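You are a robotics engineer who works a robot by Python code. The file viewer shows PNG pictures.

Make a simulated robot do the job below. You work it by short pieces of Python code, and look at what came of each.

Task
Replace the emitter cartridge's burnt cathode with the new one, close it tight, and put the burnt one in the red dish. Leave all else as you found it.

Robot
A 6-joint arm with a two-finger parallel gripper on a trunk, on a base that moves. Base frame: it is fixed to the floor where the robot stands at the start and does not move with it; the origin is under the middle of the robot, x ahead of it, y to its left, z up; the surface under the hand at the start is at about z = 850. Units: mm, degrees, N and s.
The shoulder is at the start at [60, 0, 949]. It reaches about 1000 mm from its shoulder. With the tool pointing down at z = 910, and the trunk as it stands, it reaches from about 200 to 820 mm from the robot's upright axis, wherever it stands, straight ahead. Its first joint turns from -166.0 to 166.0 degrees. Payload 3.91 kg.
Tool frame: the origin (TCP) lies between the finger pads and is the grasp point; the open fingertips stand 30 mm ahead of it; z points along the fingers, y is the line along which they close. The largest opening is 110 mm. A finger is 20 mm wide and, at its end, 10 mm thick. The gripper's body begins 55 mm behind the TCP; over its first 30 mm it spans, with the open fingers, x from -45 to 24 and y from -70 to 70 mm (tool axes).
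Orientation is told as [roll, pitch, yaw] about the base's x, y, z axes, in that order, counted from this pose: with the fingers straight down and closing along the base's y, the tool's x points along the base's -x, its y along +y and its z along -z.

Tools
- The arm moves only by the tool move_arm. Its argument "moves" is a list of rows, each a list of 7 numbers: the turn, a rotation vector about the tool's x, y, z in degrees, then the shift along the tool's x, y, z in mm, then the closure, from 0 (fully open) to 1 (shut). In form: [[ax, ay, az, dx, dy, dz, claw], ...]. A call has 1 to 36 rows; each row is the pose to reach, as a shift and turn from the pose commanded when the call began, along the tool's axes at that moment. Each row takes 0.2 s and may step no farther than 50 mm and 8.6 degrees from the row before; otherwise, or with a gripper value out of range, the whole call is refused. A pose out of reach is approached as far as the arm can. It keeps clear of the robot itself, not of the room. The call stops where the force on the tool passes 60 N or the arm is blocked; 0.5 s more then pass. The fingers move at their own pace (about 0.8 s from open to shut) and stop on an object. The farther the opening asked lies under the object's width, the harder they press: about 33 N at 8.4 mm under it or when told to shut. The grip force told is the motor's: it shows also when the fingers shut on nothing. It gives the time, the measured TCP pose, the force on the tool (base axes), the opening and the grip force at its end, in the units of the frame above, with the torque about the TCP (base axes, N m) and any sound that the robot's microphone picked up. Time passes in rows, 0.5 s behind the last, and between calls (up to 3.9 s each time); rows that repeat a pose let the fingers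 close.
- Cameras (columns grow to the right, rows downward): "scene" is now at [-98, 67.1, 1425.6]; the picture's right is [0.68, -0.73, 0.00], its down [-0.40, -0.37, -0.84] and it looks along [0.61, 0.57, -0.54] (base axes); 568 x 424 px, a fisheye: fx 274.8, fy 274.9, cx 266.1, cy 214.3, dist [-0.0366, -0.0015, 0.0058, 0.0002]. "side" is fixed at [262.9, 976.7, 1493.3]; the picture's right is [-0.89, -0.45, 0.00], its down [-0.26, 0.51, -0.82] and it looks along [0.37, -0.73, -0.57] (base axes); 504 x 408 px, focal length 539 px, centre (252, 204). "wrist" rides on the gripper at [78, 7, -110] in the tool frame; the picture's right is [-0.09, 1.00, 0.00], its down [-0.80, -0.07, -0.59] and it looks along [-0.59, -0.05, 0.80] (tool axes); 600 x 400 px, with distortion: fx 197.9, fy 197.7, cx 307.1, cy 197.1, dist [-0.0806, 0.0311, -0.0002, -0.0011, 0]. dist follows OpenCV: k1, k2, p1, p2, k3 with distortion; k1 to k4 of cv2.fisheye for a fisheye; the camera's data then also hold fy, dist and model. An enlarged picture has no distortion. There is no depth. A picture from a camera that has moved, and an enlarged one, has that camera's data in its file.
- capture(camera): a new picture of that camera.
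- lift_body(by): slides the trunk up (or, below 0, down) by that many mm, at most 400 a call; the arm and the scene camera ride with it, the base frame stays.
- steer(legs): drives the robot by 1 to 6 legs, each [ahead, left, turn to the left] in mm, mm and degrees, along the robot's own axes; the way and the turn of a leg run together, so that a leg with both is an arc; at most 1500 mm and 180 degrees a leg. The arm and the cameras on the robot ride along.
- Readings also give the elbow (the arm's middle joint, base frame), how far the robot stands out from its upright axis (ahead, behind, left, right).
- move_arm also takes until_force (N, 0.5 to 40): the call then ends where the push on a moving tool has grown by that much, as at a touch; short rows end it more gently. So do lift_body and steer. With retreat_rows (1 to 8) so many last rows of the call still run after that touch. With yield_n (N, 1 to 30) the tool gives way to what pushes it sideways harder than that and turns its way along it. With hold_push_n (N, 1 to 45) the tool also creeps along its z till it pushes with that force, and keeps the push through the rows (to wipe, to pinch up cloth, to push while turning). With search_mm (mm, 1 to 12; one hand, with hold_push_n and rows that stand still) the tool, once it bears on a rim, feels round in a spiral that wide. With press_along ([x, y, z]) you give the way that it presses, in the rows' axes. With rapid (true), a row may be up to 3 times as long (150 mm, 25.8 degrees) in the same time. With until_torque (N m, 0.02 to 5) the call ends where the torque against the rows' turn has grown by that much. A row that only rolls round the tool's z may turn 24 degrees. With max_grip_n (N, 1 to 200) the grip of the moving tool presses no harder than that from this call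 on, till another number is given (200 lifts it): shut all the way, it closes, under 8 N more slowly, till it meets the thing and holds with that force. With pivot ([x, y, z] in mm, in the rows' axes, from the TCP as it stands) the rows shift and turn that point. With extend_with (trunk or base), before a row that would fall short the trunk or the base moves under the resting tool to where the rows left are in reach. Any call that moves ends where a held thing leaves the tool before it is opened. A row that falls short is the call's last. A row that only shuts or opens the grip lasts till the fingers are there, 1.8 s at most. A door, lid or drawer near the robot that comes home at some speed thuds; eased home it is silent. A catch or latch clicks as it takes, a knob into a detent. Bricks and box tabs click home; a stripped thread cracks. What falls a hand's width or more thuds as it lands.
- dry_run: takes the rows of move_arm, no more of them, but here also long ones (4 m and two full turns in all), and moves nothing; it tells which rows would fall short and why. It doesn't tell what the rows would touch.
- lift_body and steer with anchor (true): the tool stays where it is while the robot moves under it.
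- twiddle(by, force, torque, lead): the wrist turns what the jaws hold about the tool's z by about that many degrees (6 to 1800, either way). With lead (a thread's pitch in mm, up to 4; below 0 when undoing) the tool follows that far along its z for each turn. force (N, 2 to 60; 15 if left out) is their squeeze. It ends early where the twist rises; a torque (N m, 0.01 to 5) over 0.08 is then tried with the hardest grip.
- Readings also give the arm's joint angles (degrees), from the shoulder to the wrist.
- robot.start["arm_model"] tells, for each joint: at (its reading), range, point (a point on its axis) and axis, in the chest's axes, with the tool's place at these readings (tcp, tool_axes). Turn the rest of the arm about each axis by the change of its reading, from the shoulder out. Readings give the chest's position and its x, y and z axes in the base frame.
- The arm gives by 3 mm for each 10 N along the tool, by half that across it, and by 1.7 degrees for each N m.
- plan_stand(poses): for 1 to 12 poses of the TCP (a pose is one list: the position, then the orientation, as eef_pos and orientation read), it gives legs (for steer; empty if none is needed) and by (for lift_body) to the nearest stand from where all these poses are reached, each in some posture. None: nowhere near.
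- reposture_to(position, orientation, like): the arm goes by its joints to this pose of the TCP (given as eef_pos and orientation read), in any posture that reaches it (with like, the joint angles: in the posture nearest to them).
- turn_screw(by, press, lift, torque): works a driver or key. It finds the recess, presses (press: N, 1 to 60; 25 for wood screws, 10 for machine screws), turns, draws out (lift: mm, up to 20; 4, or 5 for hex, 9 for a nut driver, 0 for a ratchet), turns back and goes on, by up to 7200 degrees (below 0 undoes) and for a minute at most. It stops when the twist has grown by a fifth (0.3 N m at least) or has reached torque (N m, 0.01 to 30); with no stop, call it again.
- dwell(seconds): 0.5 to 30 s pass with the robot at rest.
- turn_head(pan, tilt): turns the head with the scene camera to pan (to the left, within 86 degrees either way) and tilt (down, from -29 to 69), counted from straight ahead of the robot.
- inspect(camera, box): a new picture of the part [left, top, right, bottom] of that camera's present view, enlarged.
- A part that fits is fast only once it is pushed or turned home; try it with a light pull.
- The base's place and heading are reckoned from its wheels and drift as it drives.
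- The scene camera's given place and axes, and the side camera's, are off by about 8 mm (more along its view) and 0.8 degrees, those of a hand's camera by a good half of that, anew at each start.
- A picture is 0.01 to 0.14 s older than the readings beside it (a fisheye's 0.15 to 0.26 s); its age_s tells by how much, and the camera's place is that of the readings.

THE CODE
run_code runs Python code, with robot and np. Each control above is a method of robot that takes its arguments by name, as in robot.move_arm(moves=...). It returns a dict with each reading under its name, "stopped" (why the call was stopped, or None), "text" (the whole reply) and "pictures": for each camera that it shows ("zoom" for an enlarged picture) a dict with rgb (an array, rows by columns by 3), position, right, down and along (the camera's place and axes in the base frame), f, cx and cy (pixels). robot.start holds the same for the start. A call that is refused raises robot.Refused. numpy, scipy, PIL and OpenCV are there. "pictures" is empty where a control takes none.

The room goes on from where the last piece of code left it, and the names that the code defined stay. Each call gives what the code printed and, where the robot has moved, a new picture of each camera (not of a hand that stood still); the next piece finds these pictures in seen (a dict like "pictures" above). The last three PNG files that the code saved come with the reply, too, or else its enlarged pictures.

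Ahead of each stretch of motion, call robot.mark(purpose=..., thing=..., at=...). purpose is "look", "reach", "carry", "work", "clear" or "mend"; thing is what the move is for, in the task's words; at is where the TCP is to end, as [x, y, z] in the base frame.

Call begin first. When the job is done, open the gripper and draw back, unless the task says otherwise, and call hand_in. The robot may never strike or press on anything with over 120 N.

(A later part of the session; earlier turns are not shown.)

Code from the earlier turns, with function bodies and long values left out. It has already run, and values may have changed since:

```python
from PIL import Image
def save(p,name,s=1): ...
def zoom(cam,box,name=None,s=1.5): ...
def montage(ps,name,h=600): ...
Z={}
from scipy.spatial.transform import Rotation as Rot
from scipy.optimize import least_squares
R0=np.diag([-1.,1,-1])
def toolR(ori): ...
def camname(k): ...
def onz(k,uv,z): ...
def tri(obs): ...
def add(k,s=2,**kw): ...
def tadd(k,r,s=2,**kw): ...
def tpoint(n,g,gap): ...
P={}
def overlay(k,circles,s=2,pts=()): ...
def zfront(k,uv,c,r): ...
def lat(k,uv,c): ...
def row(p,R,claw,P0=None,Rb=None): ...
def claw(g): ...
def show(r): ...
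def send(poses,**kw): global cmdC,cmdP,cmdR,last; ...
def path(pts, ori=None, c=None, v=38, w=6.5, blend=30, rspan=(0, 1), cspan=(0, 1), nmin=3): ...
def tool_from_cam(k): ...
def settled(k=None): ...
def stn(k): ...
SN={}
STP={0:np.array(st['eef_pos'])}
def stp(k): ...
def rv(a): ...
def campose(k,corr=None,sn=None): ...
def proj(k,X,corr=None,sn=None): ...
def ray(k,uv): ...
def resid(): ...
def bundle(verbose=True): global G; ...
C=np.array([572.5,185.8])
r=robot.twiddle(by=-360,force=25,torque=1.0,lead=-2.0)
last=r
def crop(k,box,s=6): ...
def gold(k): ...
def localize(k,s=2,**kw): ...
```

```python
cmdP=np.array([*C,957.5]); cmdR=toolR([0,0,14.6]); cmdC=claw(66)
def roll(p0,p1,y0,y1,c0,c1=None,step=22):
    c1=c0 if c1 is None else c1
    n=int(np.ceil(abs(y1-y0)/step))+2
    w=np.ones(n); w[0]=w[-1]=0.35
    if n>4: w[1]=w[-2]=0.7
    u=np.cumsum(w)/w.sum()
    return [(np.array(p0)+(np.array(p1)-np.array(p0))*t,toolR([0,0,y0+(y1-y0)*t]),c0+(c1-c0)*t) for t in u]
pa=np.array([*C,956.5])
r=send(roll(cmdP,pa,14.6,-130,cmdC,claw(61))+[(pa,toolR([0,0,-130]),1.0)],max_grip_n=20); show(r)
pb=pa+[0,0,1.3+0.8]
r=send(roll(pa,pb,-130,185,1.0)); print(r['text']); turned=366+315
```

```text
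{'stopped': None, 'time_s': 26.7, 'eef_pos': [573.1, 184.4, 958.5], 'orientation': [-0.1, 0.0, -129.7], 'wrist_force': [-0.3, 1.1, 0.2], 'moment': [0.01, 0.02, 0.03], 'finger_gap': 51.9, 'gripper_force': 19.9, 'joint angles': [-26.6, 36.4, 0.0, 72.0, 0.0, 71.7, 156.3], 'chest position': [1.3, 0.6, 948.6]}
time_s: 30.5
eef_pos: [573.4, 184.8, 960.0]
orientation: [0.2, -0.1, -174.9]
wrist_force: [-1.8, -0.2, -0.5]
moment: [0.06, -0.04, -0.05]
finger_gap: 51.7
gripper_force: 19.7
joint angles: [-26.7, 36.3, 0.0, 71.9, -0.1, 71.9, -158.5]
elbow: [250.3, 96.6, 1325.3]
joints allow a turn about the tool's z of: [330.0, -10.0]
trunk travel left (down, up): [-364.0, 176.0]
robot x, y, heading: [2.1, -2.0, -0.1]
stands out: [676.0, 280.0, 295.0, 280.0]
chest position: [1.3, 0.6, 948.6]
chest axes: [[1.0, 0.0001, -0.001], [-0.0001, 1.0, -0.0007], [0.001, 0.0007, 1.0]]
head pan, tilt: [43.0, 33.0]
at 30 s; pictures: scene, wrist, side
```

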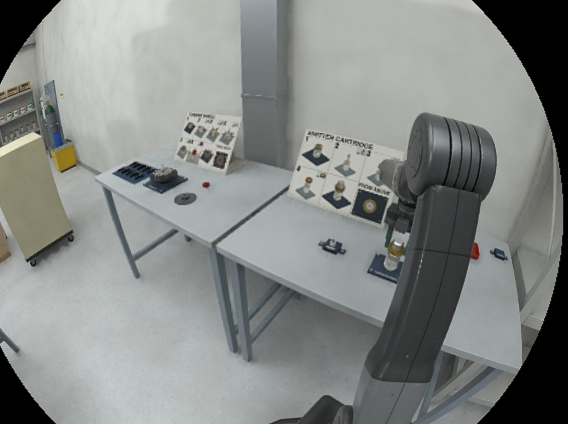

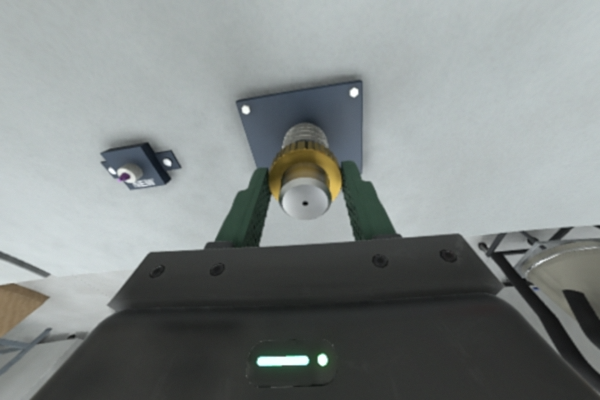

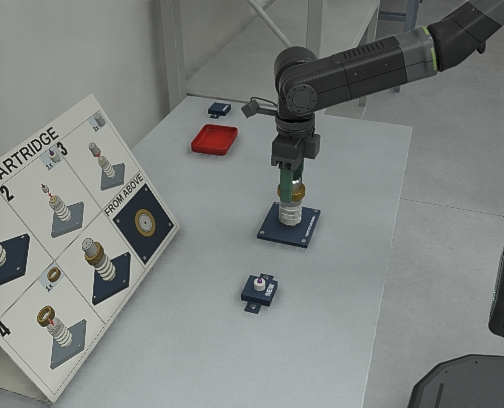

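```python
def ringrise(k):
    def m(k):
        g=np.clip(gold(k)/0.6,0,1); return np.array([float((g[40:200,x0:x0+6].mean(1)*np.arange(40,200)).sum()/g[40:200,x0:x0+6].mean(1).sum()) for x0 in (200,208,303,310)])
    return ((m('side_c')-m(k))/2.0).round(2)
Z['side_c5']=zoom('side',[245,165,335,255]); Z['wrist_c5']=zoom('wrist',[215,75,400,235]); Z['wrist_n5']=zoom('wrist',[90,130,190,200])
print(ringrise('side_c4'),ringrise('side_c5'),settled('wrist_c5'))
save(Z['side_c5'],'a.png',2); save(Z['wrist_c5'],'b.png',2); save(Z['wrist_n5'],'c.png',2)
```

```text
[1.53 1.46 1.48 1.36] [ 2.6  -0.08  2.87  2.76] {'eef_pos': array([573.0514605 , 184.95121731, 959.79772697]), 'orientation': array([   0.18875454,   -0.15632608, -174.90159121]), 'finger_gap': 51.7}
at 30 s; pictures: a.png, b.png, c.png
```

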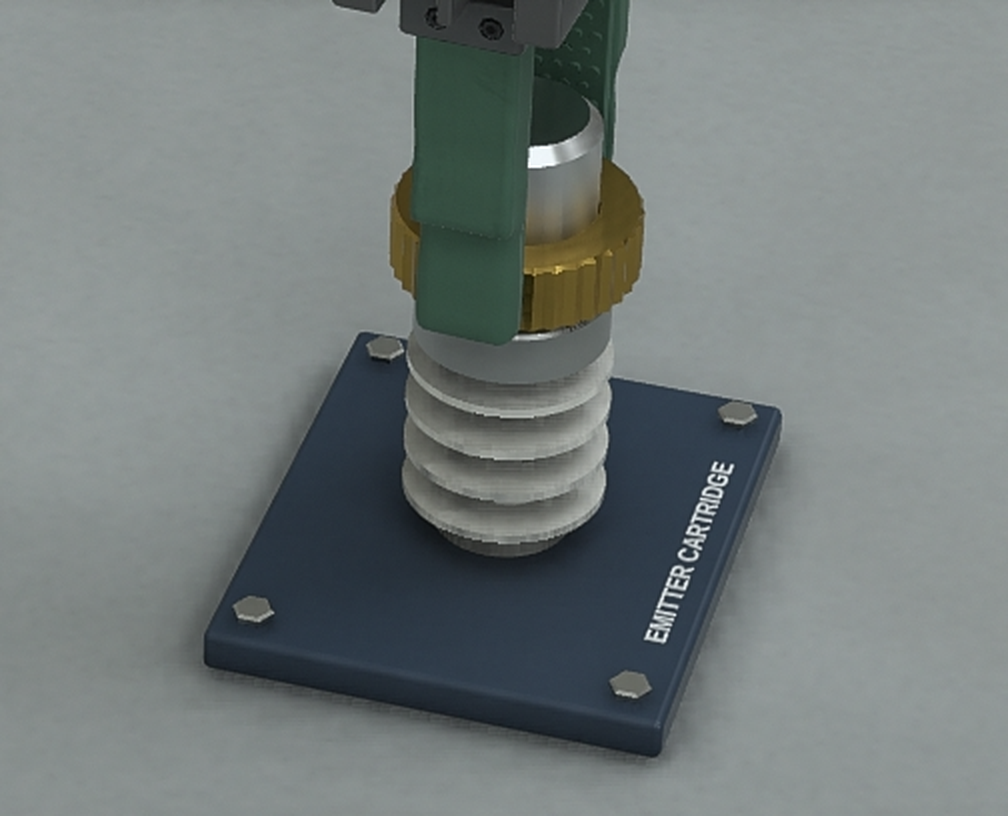

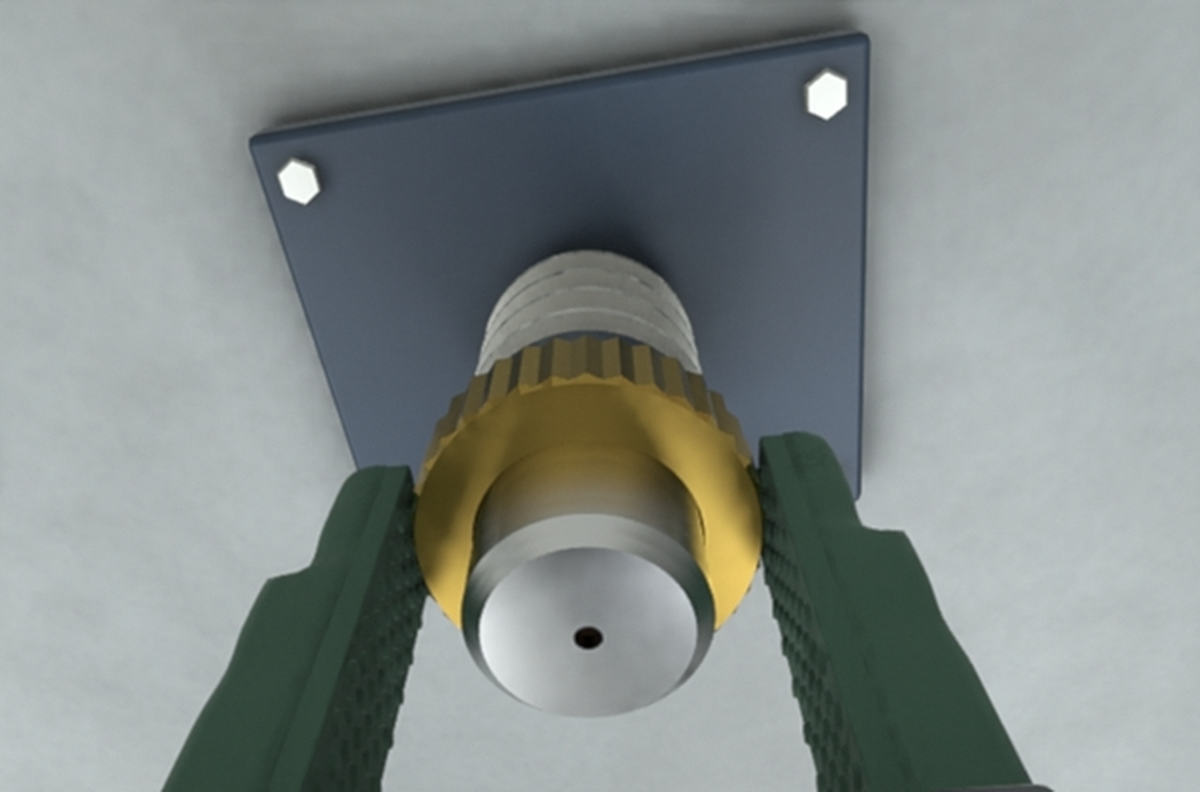

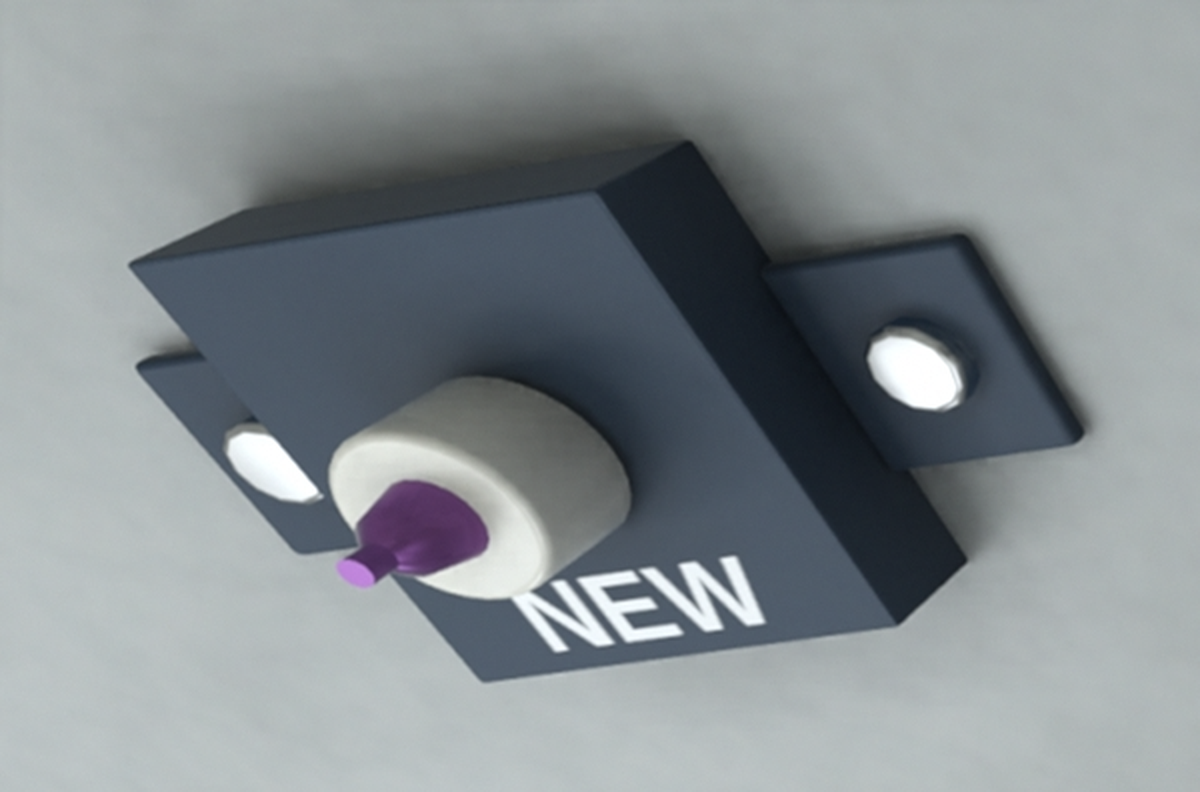

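```python
add('wrist_c4b',NL=(863.5,142),NR=(329.5,129),hole=(586.5,634))
add('wrist_c5',FL=(299,181),FR=(827,94.5),hole=(588,637.5))
add('wrist_n5',nFL=(129,264),nFR=(596,191),nNR=(898,625),nNL=(483,683),sR=(913,369),tip=(356,572))
s=bundle()
for i in (1,2,4,5): print(i,STP[i]+SN[('wrist',i)][3:])
def unscrew_stroke(z,y0=-135,y1=185,pull=1.3):
    global turned
    ycur=185
    pa=np.array([*C,z])
    r=send([(cmdP,cmdR,claw(62))]+roll(cmdP,pa,ycur,y0,claw(62))+[(pa,toolR([0,0,y0]),1.0)],max_grip_n=20); show(r)
    if r['stopped']: return r
    pb=pa+[0,0,1.5*(y1-y0)/360+pull]
    r=send(roll(pa,pb,y0,y1,1.0)); print(r['text']); turned+=y1-y0
    return r
r=unscrew_stroke(957.0)
Z['side_c6']=zoom('side',[245,165,335,255]); print(ringrise('side_c6'),turned,turned/240); save(Z['side_c6'],'a.png',2)
```

```text
rms 0.5266857688481273 max 2.106548650037447
side [-0.02 -0.02 -0.04  2.64 -0.49 -7.5  -0.65]
scene [ 0.07 -0.4   0.21 -3.46  0.56 15.31 -0.17]
wrist [ 0.2   0.08  0.05  1.16 -3.65  9.92  0.15]
G [ 23.21  25.2   45.88 -64.37   9.69  29.89   0.79]
FL [605.85 242.34 860.28]
FR [621.04 141.33 860.22]
NL [524.37 230.14 860.27]
NR [539.58 129.08 860.31]
hole [572.76 185.62 962.68]
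nFL [563.7  412.05 862.18]
nFR [571.14 362.99 862.06]
nNL [514.59 404.48 862.18]
nNR [522.05 355.54 862.12]
sL [537.37 420.58 854.01]
sR [548.55 347.11 853.84]
tip [542.87 383.78 885.33]
('scene', 0) [-0.    0.01  0.    0.01  0.04  0.  ]
('scene', 2) [ 0.01  0.    0.   -0.03  0.01 -0.03]
('wrist', 0) [ 0.03 -0.06 -0.02 -0.18  0.48  0.23]
('wrist', 1) [-0.05  0.02  0.01  0.51  0.06 -0.85]
('wrist', 2) [ 0.03 -0.02  0.02  0.33 -0.69  1.26]
('wrist', 4) [-0.01  0.03  0.03 -0.4  -0.62  0.33]
('wrist', 5) [ 0.01 -0.04 -0.   -0.21  0.72 -0.96]
1 [ 571.35713133  184.98823975 1008.37508083]
2 [571.95817156 186.06504197 956.41523372]
4 [573.27090194 185.84697306 958.75278877]
5 [572.8414181  185.66960303 958.83751924]
{'stopped': None, 'time_s': 35.9, 'eef_pos': [573.9, 185.0, 958.4], 'orientation': [0.2, -0.1, -134.9], 'wrist_force': [2.7, -1.7, -0.6], 'moment': [0.08, -0.06, 0.0], 'finger_gap': 52.4, 'gripper_force': 20.1, 'joint angles': [-26.7, 36.3, 0.0, 72.0, -0.2, 71.7, 161.6], 'chest position': [1.6, 0.5, 948.6]}
time_s: 39.7
eef_pos: [574.3, 184.0, 961.1]
orientation: [0.3, -0.1, -175.0]
wrist_force: [-1.8, -0.1, -2.0]
moment: [0.02, 0.03, -0.01]
finger_gap: 52.3
gripper_force: 19.6
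joint angles: [-26.7, 36.3, 0.0, 71.8, -0.3, 72.0, -158.3]
elbow: [249.3, 95.9, 1326.4]
joints allow a turn about the tool's z of: [330.0, -10.0]
trunk travel left (down, up): [-364.0, 176.0]
robot x, y, heading: [2.1, -2.0, -0.1]
stands out: [676.0, 280.0, 295.0, 280.0]
chest position: [1.4, 0.6, 948.6]
chest axes: [[1.0, 0.0, -0.0012], [0.0, 1.0, -0.0008], [0.0012, 0.0008, 1.0]]
head pan, tilt: [43.0, 33.0]
[3.32 1.87 4.19 4.04] 1001 4.170833333333333
at 40 s; pictures: scene, wrist, side, a.png
```

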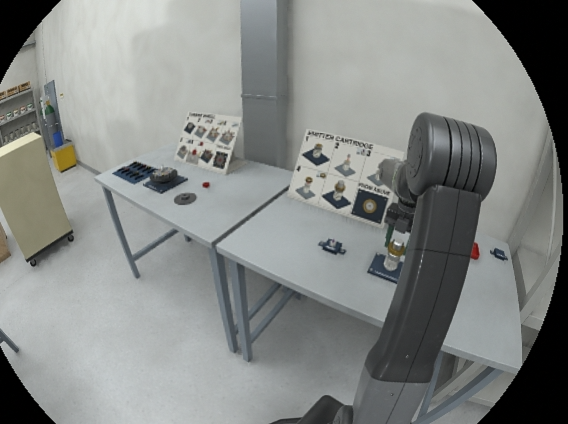

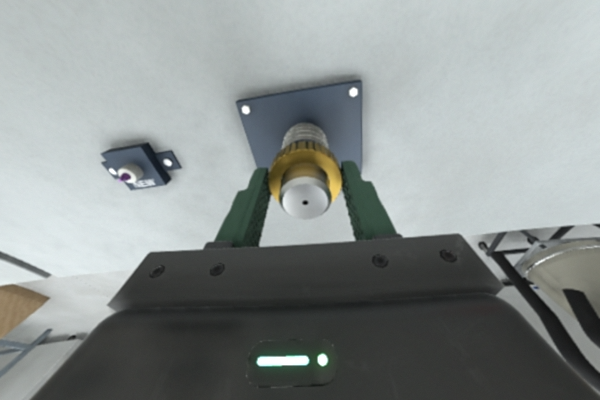

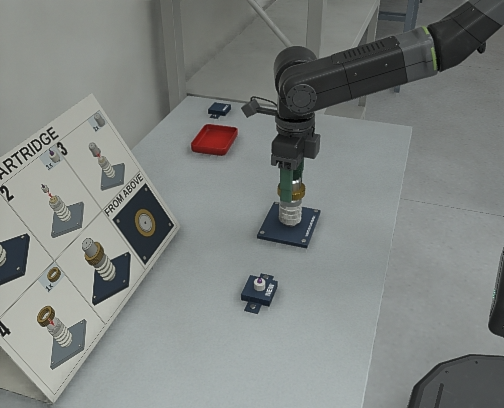

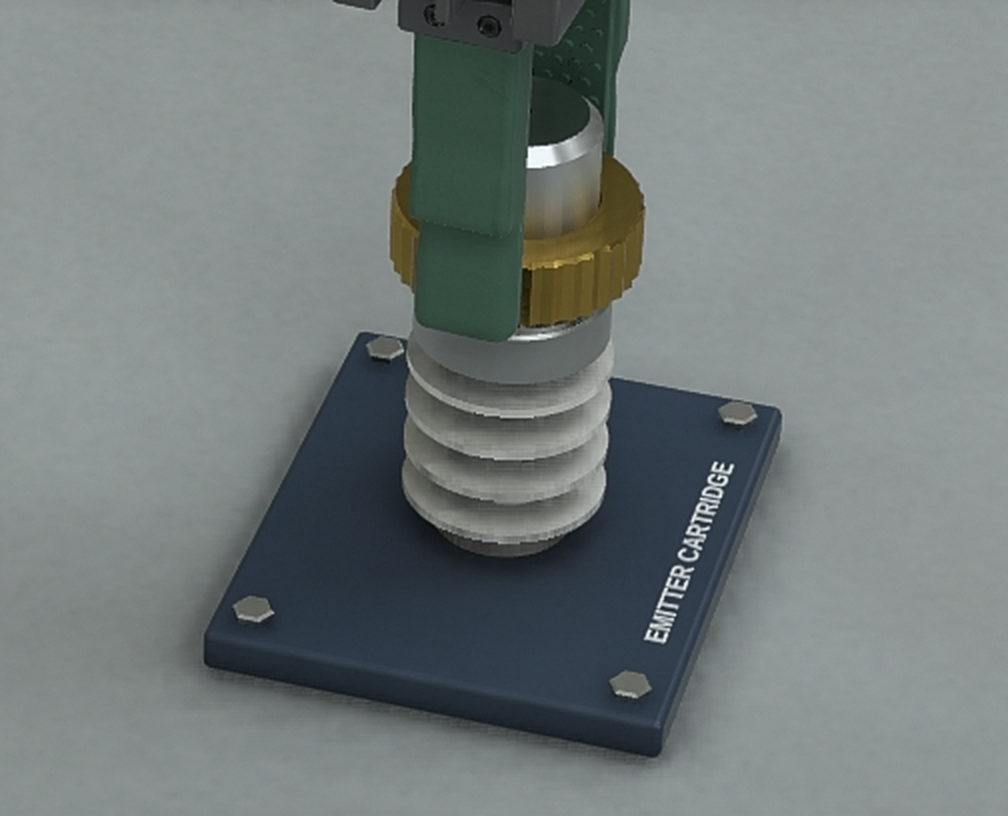

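```python
C=np.array([572.3,185.8])
r=unscrew_stroke(958.0)
Z['side_c7']=zoom('side',[245,165,335,255]); print(ringrise('side_c7'),turned,turned/240); save(Z['side_c7'],'a.png',2)
```

```text
{'stopped': None, 'time_s': 45.0, 'eef_pos': [574.4, 184.0, 960.9], 'orientation': [0.1, -0.2, -134.9], 'wrist_force': [-0.6, -0.1, 0.4], 'moment': [0.0, 0.04, -0.03], 'finger_gap': 52.6, 'gripper_force': 20.0, 'joint angles': [-26.6, 36.3, 0.0, 71.8, -0.1, 72.0, 161.5], 'chest position': [1.2, 0.6, 948.6]}
time_s: 48.9
eef_pos: [573.9, 185.6, 962.1]
orientation: [0.3, 0.1, -174.6]
wrist_force: [-0.9, 0.7, -0.5]
moment: [0.01, 0.02, 0.01]
finger_gap: 52.6
gripper_force: 19.5
joint angles: [-26.7, 36.2, 0.0, 71.7, -0.2, 72.1, -158.6]
elbow: [250.7, 92.8, 1325.4]
joints allow a turn about the tool's z of: [330.0, -10.0]
trunk travel left (down, up): [-364.0, 176.0]
robot x, y, heading: [2.1, -2.0, -0.1]
stands out: [677.0, 280.0, 295.0, 280.0]
chest position: [1.3, 0.6, 948.6]
chest axes: [[1.0, 0.0, -0.0011], [0.0, 1.0, -0.0008], [0.0011, 0.0008, 1.0]]
head pan, tilt: [43.0, 33.0]
[4.27 3.25 5.51 5.55] 1321 5.504166666666666
at 49 s; pictures: scene, wrist, side, a.png
```

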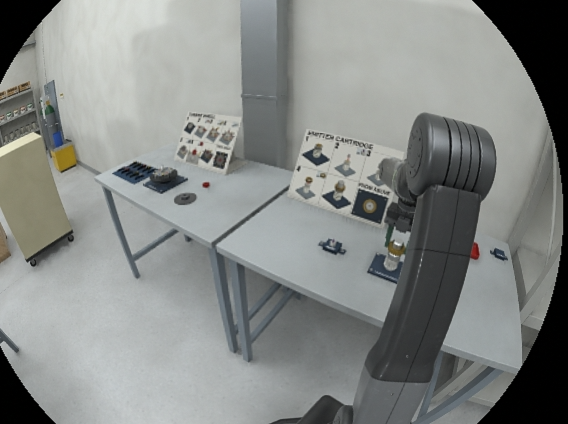

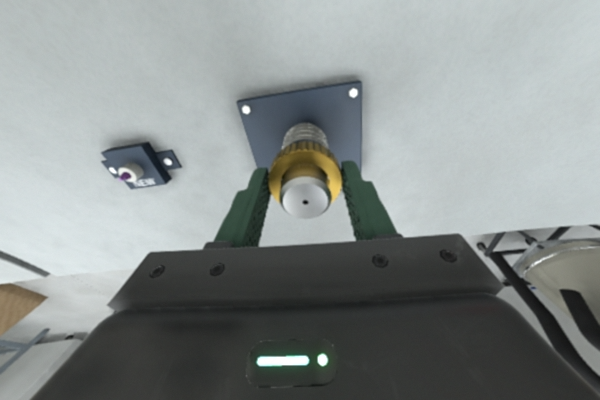

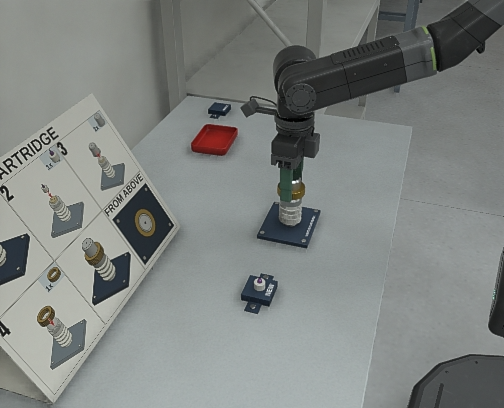

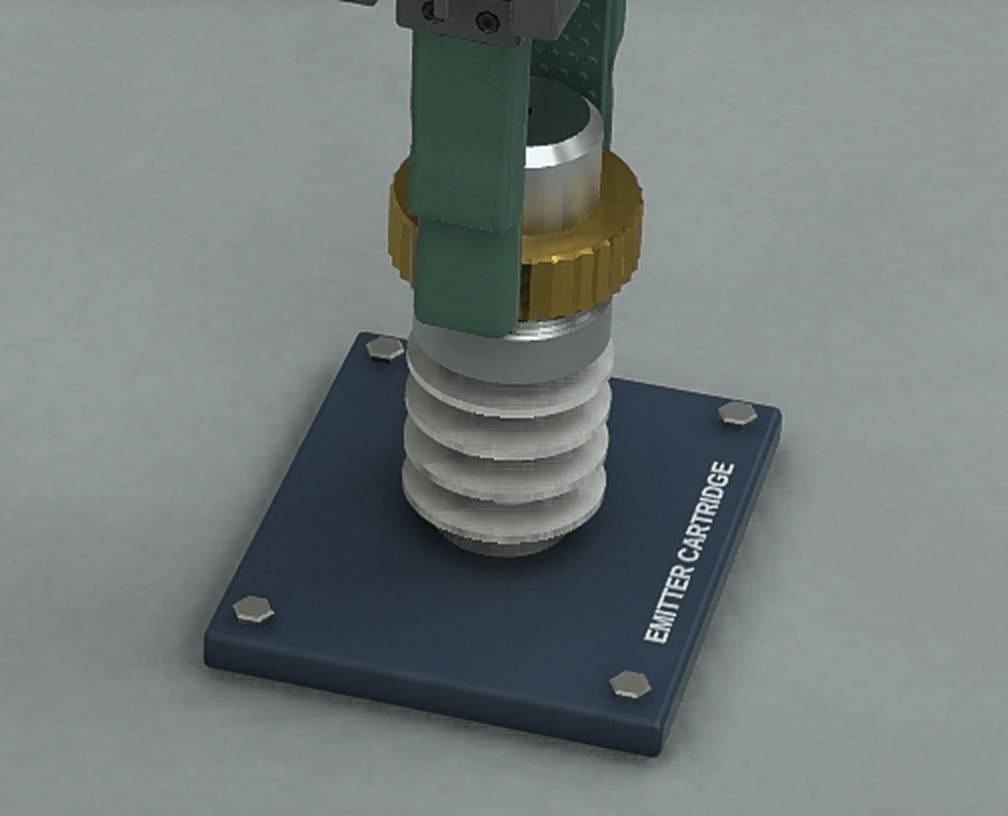

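```python
Z['wrist_c7']=zoom('wrist',[215,75,400,235])
RING=np.array([590.,50.]); CAP=np.array([500.,45.])
robot.mark(purpose='carry',thing="emitter cartridge's ring nut",at=[590,50,881])
p0=cmdP.copy()
r=send([(p0+[-0.3,0,dz],cmdR,1.0) for dz in (1,2.5,4.5,7)],until_force=5); print(r['text'])
Z['side_c8']=zoom('side',[245,165,335,255]); print(ringrise('side_c8')); save(Z['side_c8'],'a.png',2)
Z['wrist_c8']=zoom('wrist',[215,75,400,235]); save(Z['wrist_c8'],'b.png',2)
```

```text
time_s: 50.0
eef_pos: [573.8, 183.8, 970.6]
orientation: [0.3, 0.1, -174.9]
wrist_force: [-1.1, -1.1, -1.9]
moment: [0.03, 0.01, 0.01]
finger_gap: 52.6
gripper_force: 19.7
joint angles: [-26.7, 35.6, 0.0, 71.2, -0.2, 73.1, -158.4]
elbow: [247.1, 91.3, 1327.8]
joints allow a turn about the tool's z of: [330.0, -10.0]
trunk travel left (down, up): [-364.0, 176.0]
robot x, y, heading: [2.1, -2.0, -0.1]
stands out: [676.0, 280.0, 294.0, 280.0]
chest position: [1.4, 0.6, 948.6]
chest axes: [[1.0, 0.0, -0.0012], [0.0, 1.0, -0.0008], [0.0012, 0.0008, 1.0]]
head pan, tilt: [43.0, 33.0]
[13.44  8.37 13.41 13.34]
at 50 s; pictures: scene, wrist, side, a.png, b.png
```

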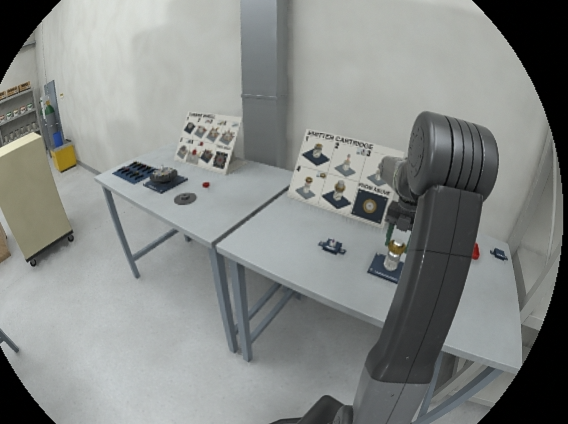

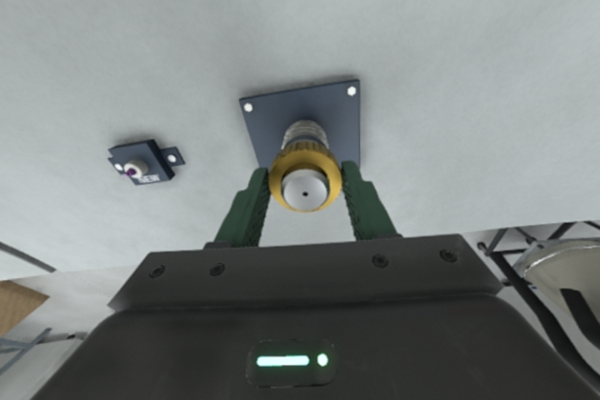

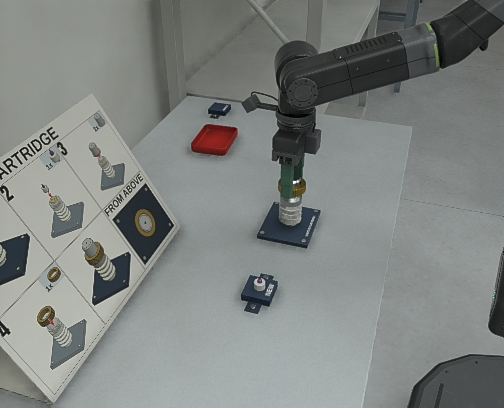

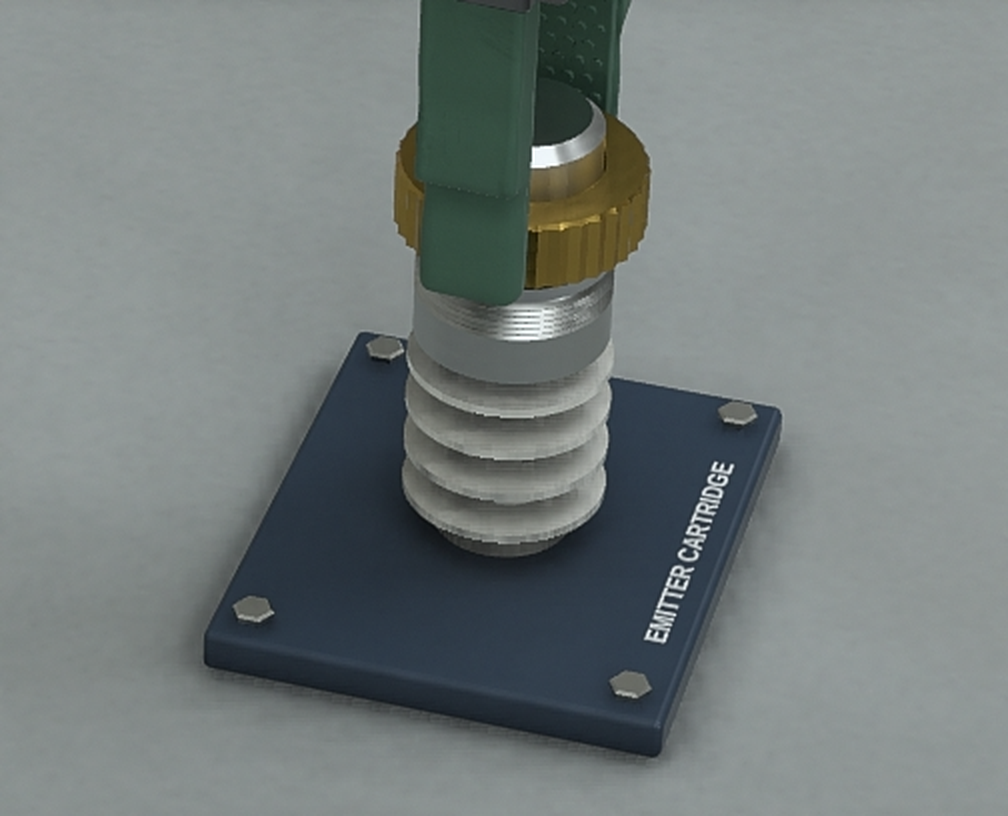

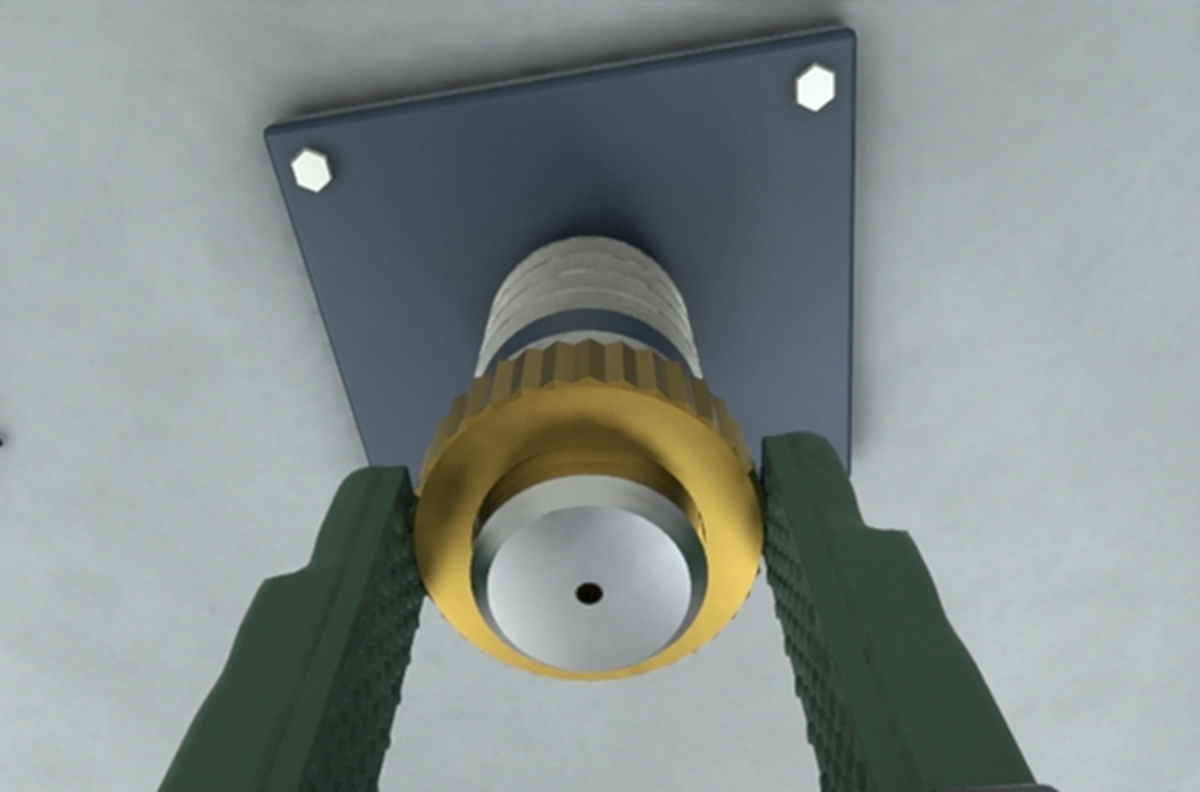

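```python
p0=cmdP.copy()
r=send([(p0+[0.5,0.4,dz],cmdR,1.0) for dz in (3,8,13,18,23,28,33)],until_force=6); show(r)
Z['side_c9']=zoom('side',[245,140,335,235]); save(Z['side_c9'],'a.png',2)
Z['wrist_c9']=zoom('wrist',[215,75,400,235]); save(Z['wrist_c9'],'b.png',2); print(cmdP,settled('wrist_c9'))
```

```text
{'stopped': None, 'time_s': 51.9, 'eef_pos': [574.8, 185.2, 1002.9], 'orientation': [0.3, 0.0, -174.9], 'wrist_force': [-1.1, 0.4, -1.0], 'moment': [0.02, 0.01, -0.01], 'finger_gap': 52.6, 'gripper_force': 19.8, 'joint angles': [-26.7, 34.1, 0.0, 68.2, -0.2, 77.7, -158.4], 'chest position': [1.5, 0.7, 948.6]}
[ 572.5         186.2        1000.63333333] {'eef_pos': array([ 572.61605844,  185.61829715, 1001.26585697]), 'orientation': array([   0.32329146,   -0.07847116, -174.90551073]), 'finger_gap': 52.6}
at 52 s; pictures: scene, wrist, side, a.png, b.png
```

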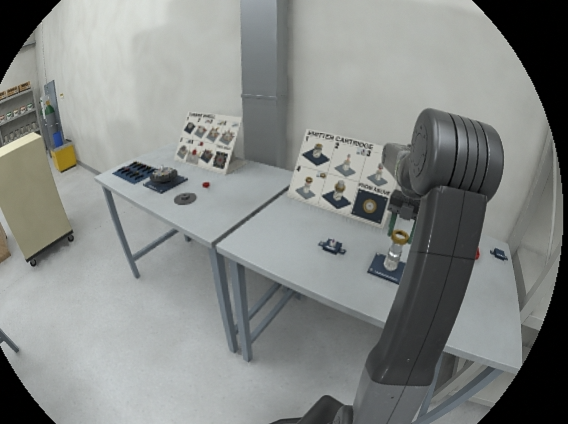

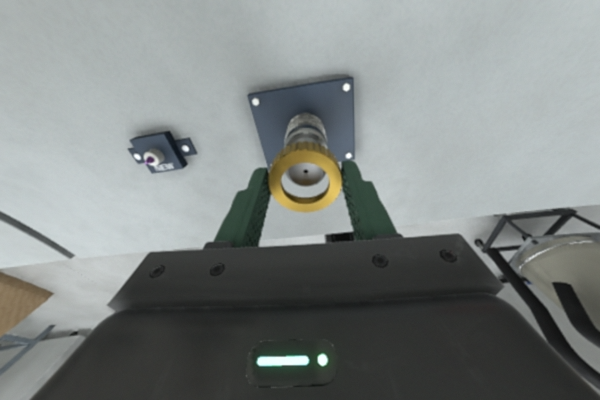

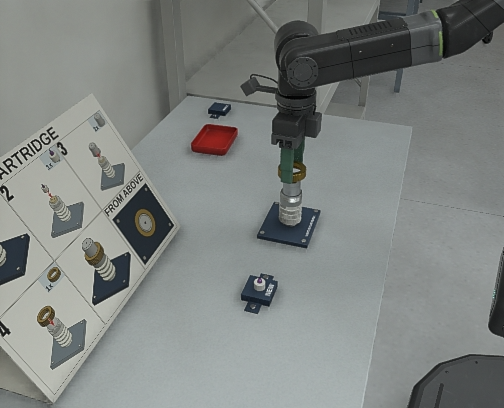

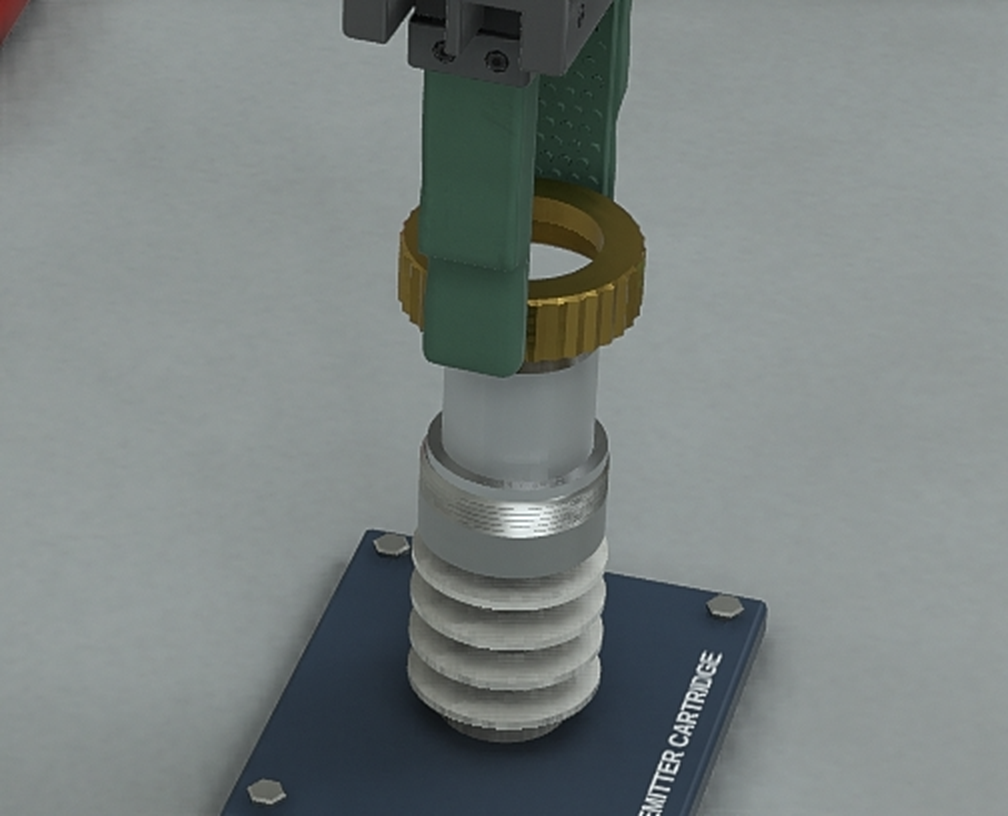

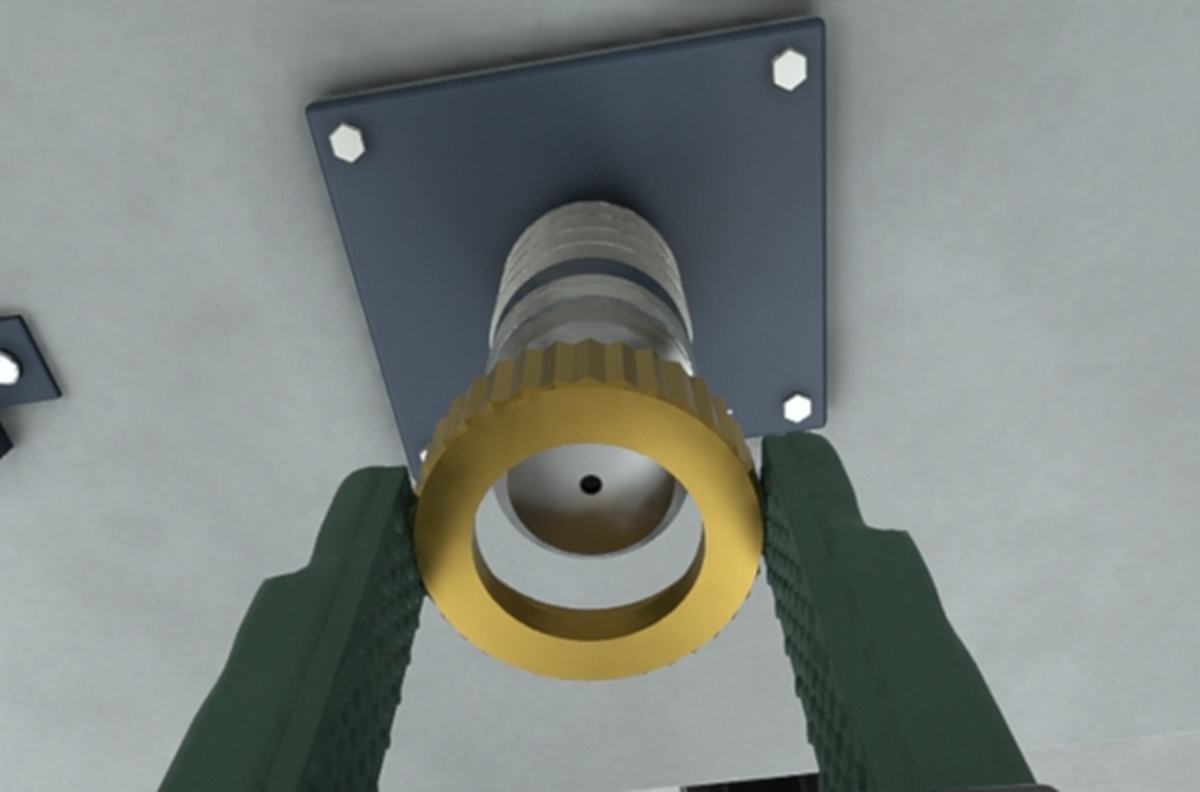

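```python
RING=np.array([590.,60.]); CAP=np.array([505.,60.])
robot.mark(purpose='carry',thing="emitter cartridge's ring nut",at=[590,60,881])
r=send(path([[*cmdP[:2],1018],[*RING,1010],[*RING,890]],[0,0,100],blend=[14,55],w=8.3,rspan=(0.02,0.95))); show(r)
p0=cmdP.copy()
r=send([(p0-[0,0,dz],cmdR,1.0) for dz in np.arange(2,15,1.5)],until_force=3); print(r['text'])
Z['side_r10']=zoom('side',[280,130,350,205]); save(Z['side_r10'],'a.png',2); print(settled())
```

```text
{'stopped': None, 'time_s': 55.9, 'eef_pos': [590.1, 57.5, 892.3], 'orientation': [0.4, 0.2, 100.3], 'wrist_force': [0.6, -0.1, -0.4], 'moment': [-0.02, 0.03, 0.04], 'finger_gap': 52.6, 'gripper_force': 20.1, 'joint angles': [-13.4, 39.7, 0.0, 78.7, -0.3, 61.9, -86.8], 'chest position': [1.6, 0.3, 948.6]}
time_s: 58.0
eef_pos: [591.0, 57.9, 881.8]
orientation: [0.3, 0.3, 100.3]
wrist_force: [-0.4, -0.1, -0.3]
moment: [0.04, 0.0, -0.01]
finger_gap: 52.6
gripper_force: 20.1
joint angles: [-13.3, 40.5, 0.0, 79.0, -0.3, 60.7, -86.8]
elbow: [295.3, 54.7, 1306.1]
joints allow a turn about the tool's z of: [260.0, -80.0]
trunk travel left (down, up): [-364.0, 176.0]
robot x, y, heading: [2.1, -2.0, -0.1]
stands out: [651.0, 280.0, 280.0, 280.0]
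chest position: [1.6, 0.3, 948.6]
chest axes: [[1.0, 0.0, -0.0014], [0.0, 1.0, -0.0004], [0.0014, 0.0004, 1.0]]
head pan, tilt: [43.0, 33.0]
stopped in row 8: the force on the tool changed by as much as was asked; the commanded pose now lies on the row's line, as far along as the tool got
{'eef_pos': array([589.96984227,  58.80019452, 881.76480766]), 'orientation': array([  0.24329739,   0.30353572, 100.16737294]), 'finger_gap': 52.6}
at 58 s; pictures: scene, wrist, side, a.png
```

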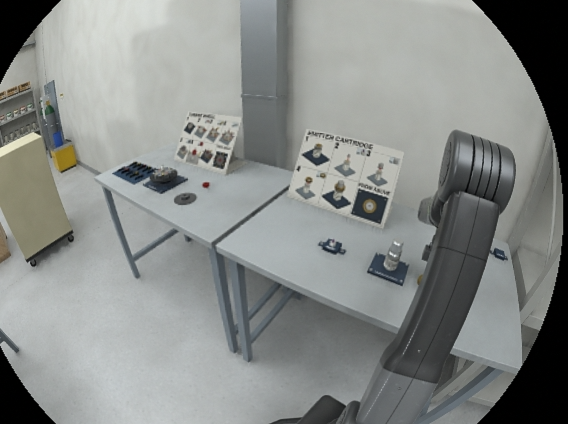

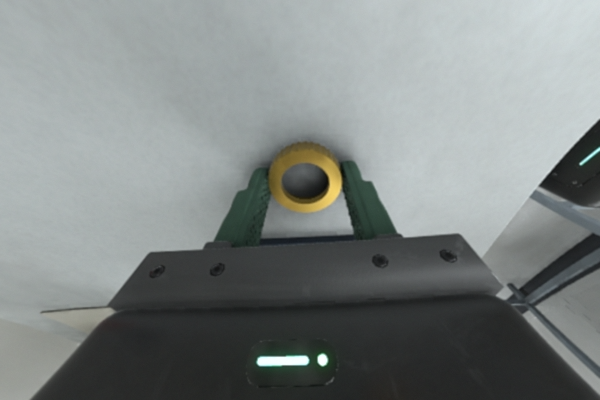

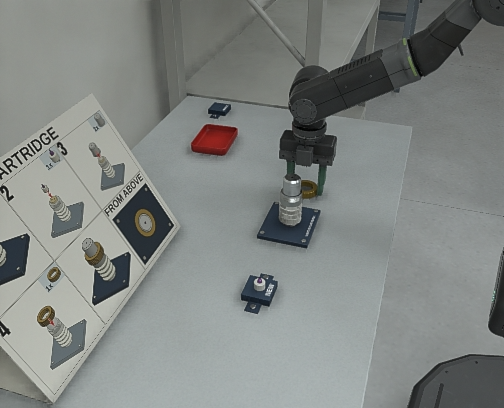

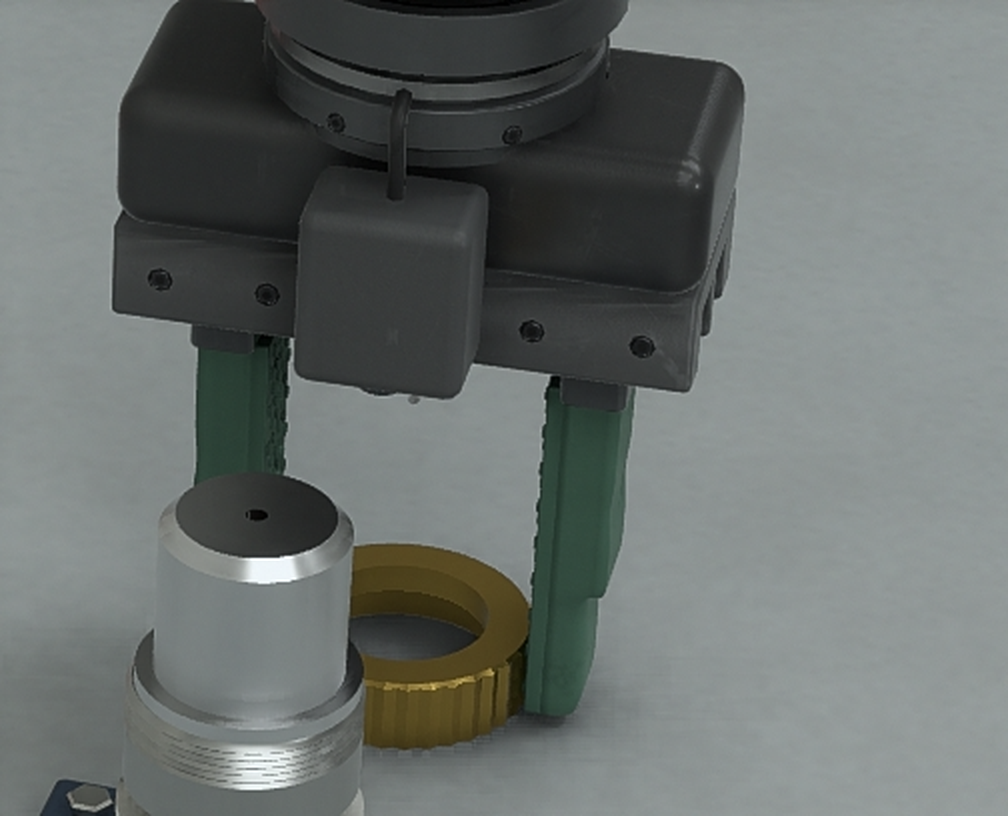

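```python
def send(poses,**kw):
    global cmdP,cmdR,cmdC,last
    rows=[[float(v) for v in row(p,R,c)] for p,R,c in poses]
    p0=cmdP.copy()
    r=robot.move_arm(moves=rows,**kw); last=r
    m=np.array(r['eef_pos'],float)
    if r['stopped'] and 'until_force' in kw and 'hold_push_n' not in kw:
        m=(m+settled()['eef_pos'])/2-[0,0,0.8]
        d=np.array(poses[-1][0])-p0; d/=np.linalg.norm(d); cmdP=p0+d*((m-p0)@d); cmdR=poses[-1][1]
    elif r['stopped'] or 'hold_push_n' in kw or 'yield_n' in kw:
        cmdP=m; cmdR=toolR(r['orientation'])
    else: cmdP=np.array(poses[-1][0],float); cmdR=poses[-1][1]
    cmdC=poses[-1][2]
    return r
cmdP=np.array([590,60,881.0]); cmdR=toolR([0,0,100]); RINGP=cmdP.copy()
robot.mark(purpose='clear',thing="emitter cartridge's ring nut",at=[590,60,930])
r=send([(cmdP,cmdR,claw(66))],max_grip_n=20); show(r)
robot.mark(purpose='reach',thing="emitter cartridge's cap",at=[572.3,185.8,970])
r=send(path([[*RING,1012],[*C,1020],[*C,999]],[0,0,8.6],claw(54),blend=[55,18],w=8.3,rspan=(0.1,0.97),cspan=(0.3,0.8))); show(r)
Z['wrist_c11']=zoom('wrist',[215,60,400,220]); save(Z['wrist_c11'],'b.png',2); print(cmdP,settled('wrist_c11'))
```

```text
{'stopped': None, 'time_s': 58.6, 'eef_pos': [591.2, 57.5, 882.1], 'orientation': [0.5, 0.3, 100.2], 'wrist_force': [-0.2, -0.1, 0.1], 'moment': [0.0, -0.02, 0.02], 'finger_gap': 66.6, 'gripper_force': 0.0, 'joint angles': [-13.3, 40.5, 0.0, 79.0, -0.3, 60.9, -86.8], 'chest position': [1.6, 0.2, 948.6]}
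{'stopped': None, 'time_s': 62.7, 'eef_pos': [573.1, 185.7, 999.0], 'orientation': [-0.7, 0.2, 8.7], 'wrist_force': [0.2, 0.1, 0.3], 'moment': [0.02, 0.0, -0.03], 'finger_gap': 53.5, 'gripper_force': 0.0, 'joint angles': [-26.9, 34.3, 0.0, 68.4, -0.6, 77.7, 18.3], 'chest position': [1.4, 0.7, 948.6]}
[572.3 185.8 999. ] {'eef_pos': array([572.19674182, 186.68113307, 998.25245365]), 'orientation': array([-0.70767892,  0.17486852,  8.62410417]), 'finger_gap': 53.5}
at 63 s; pictures: scene, wrist, side, b.png
```

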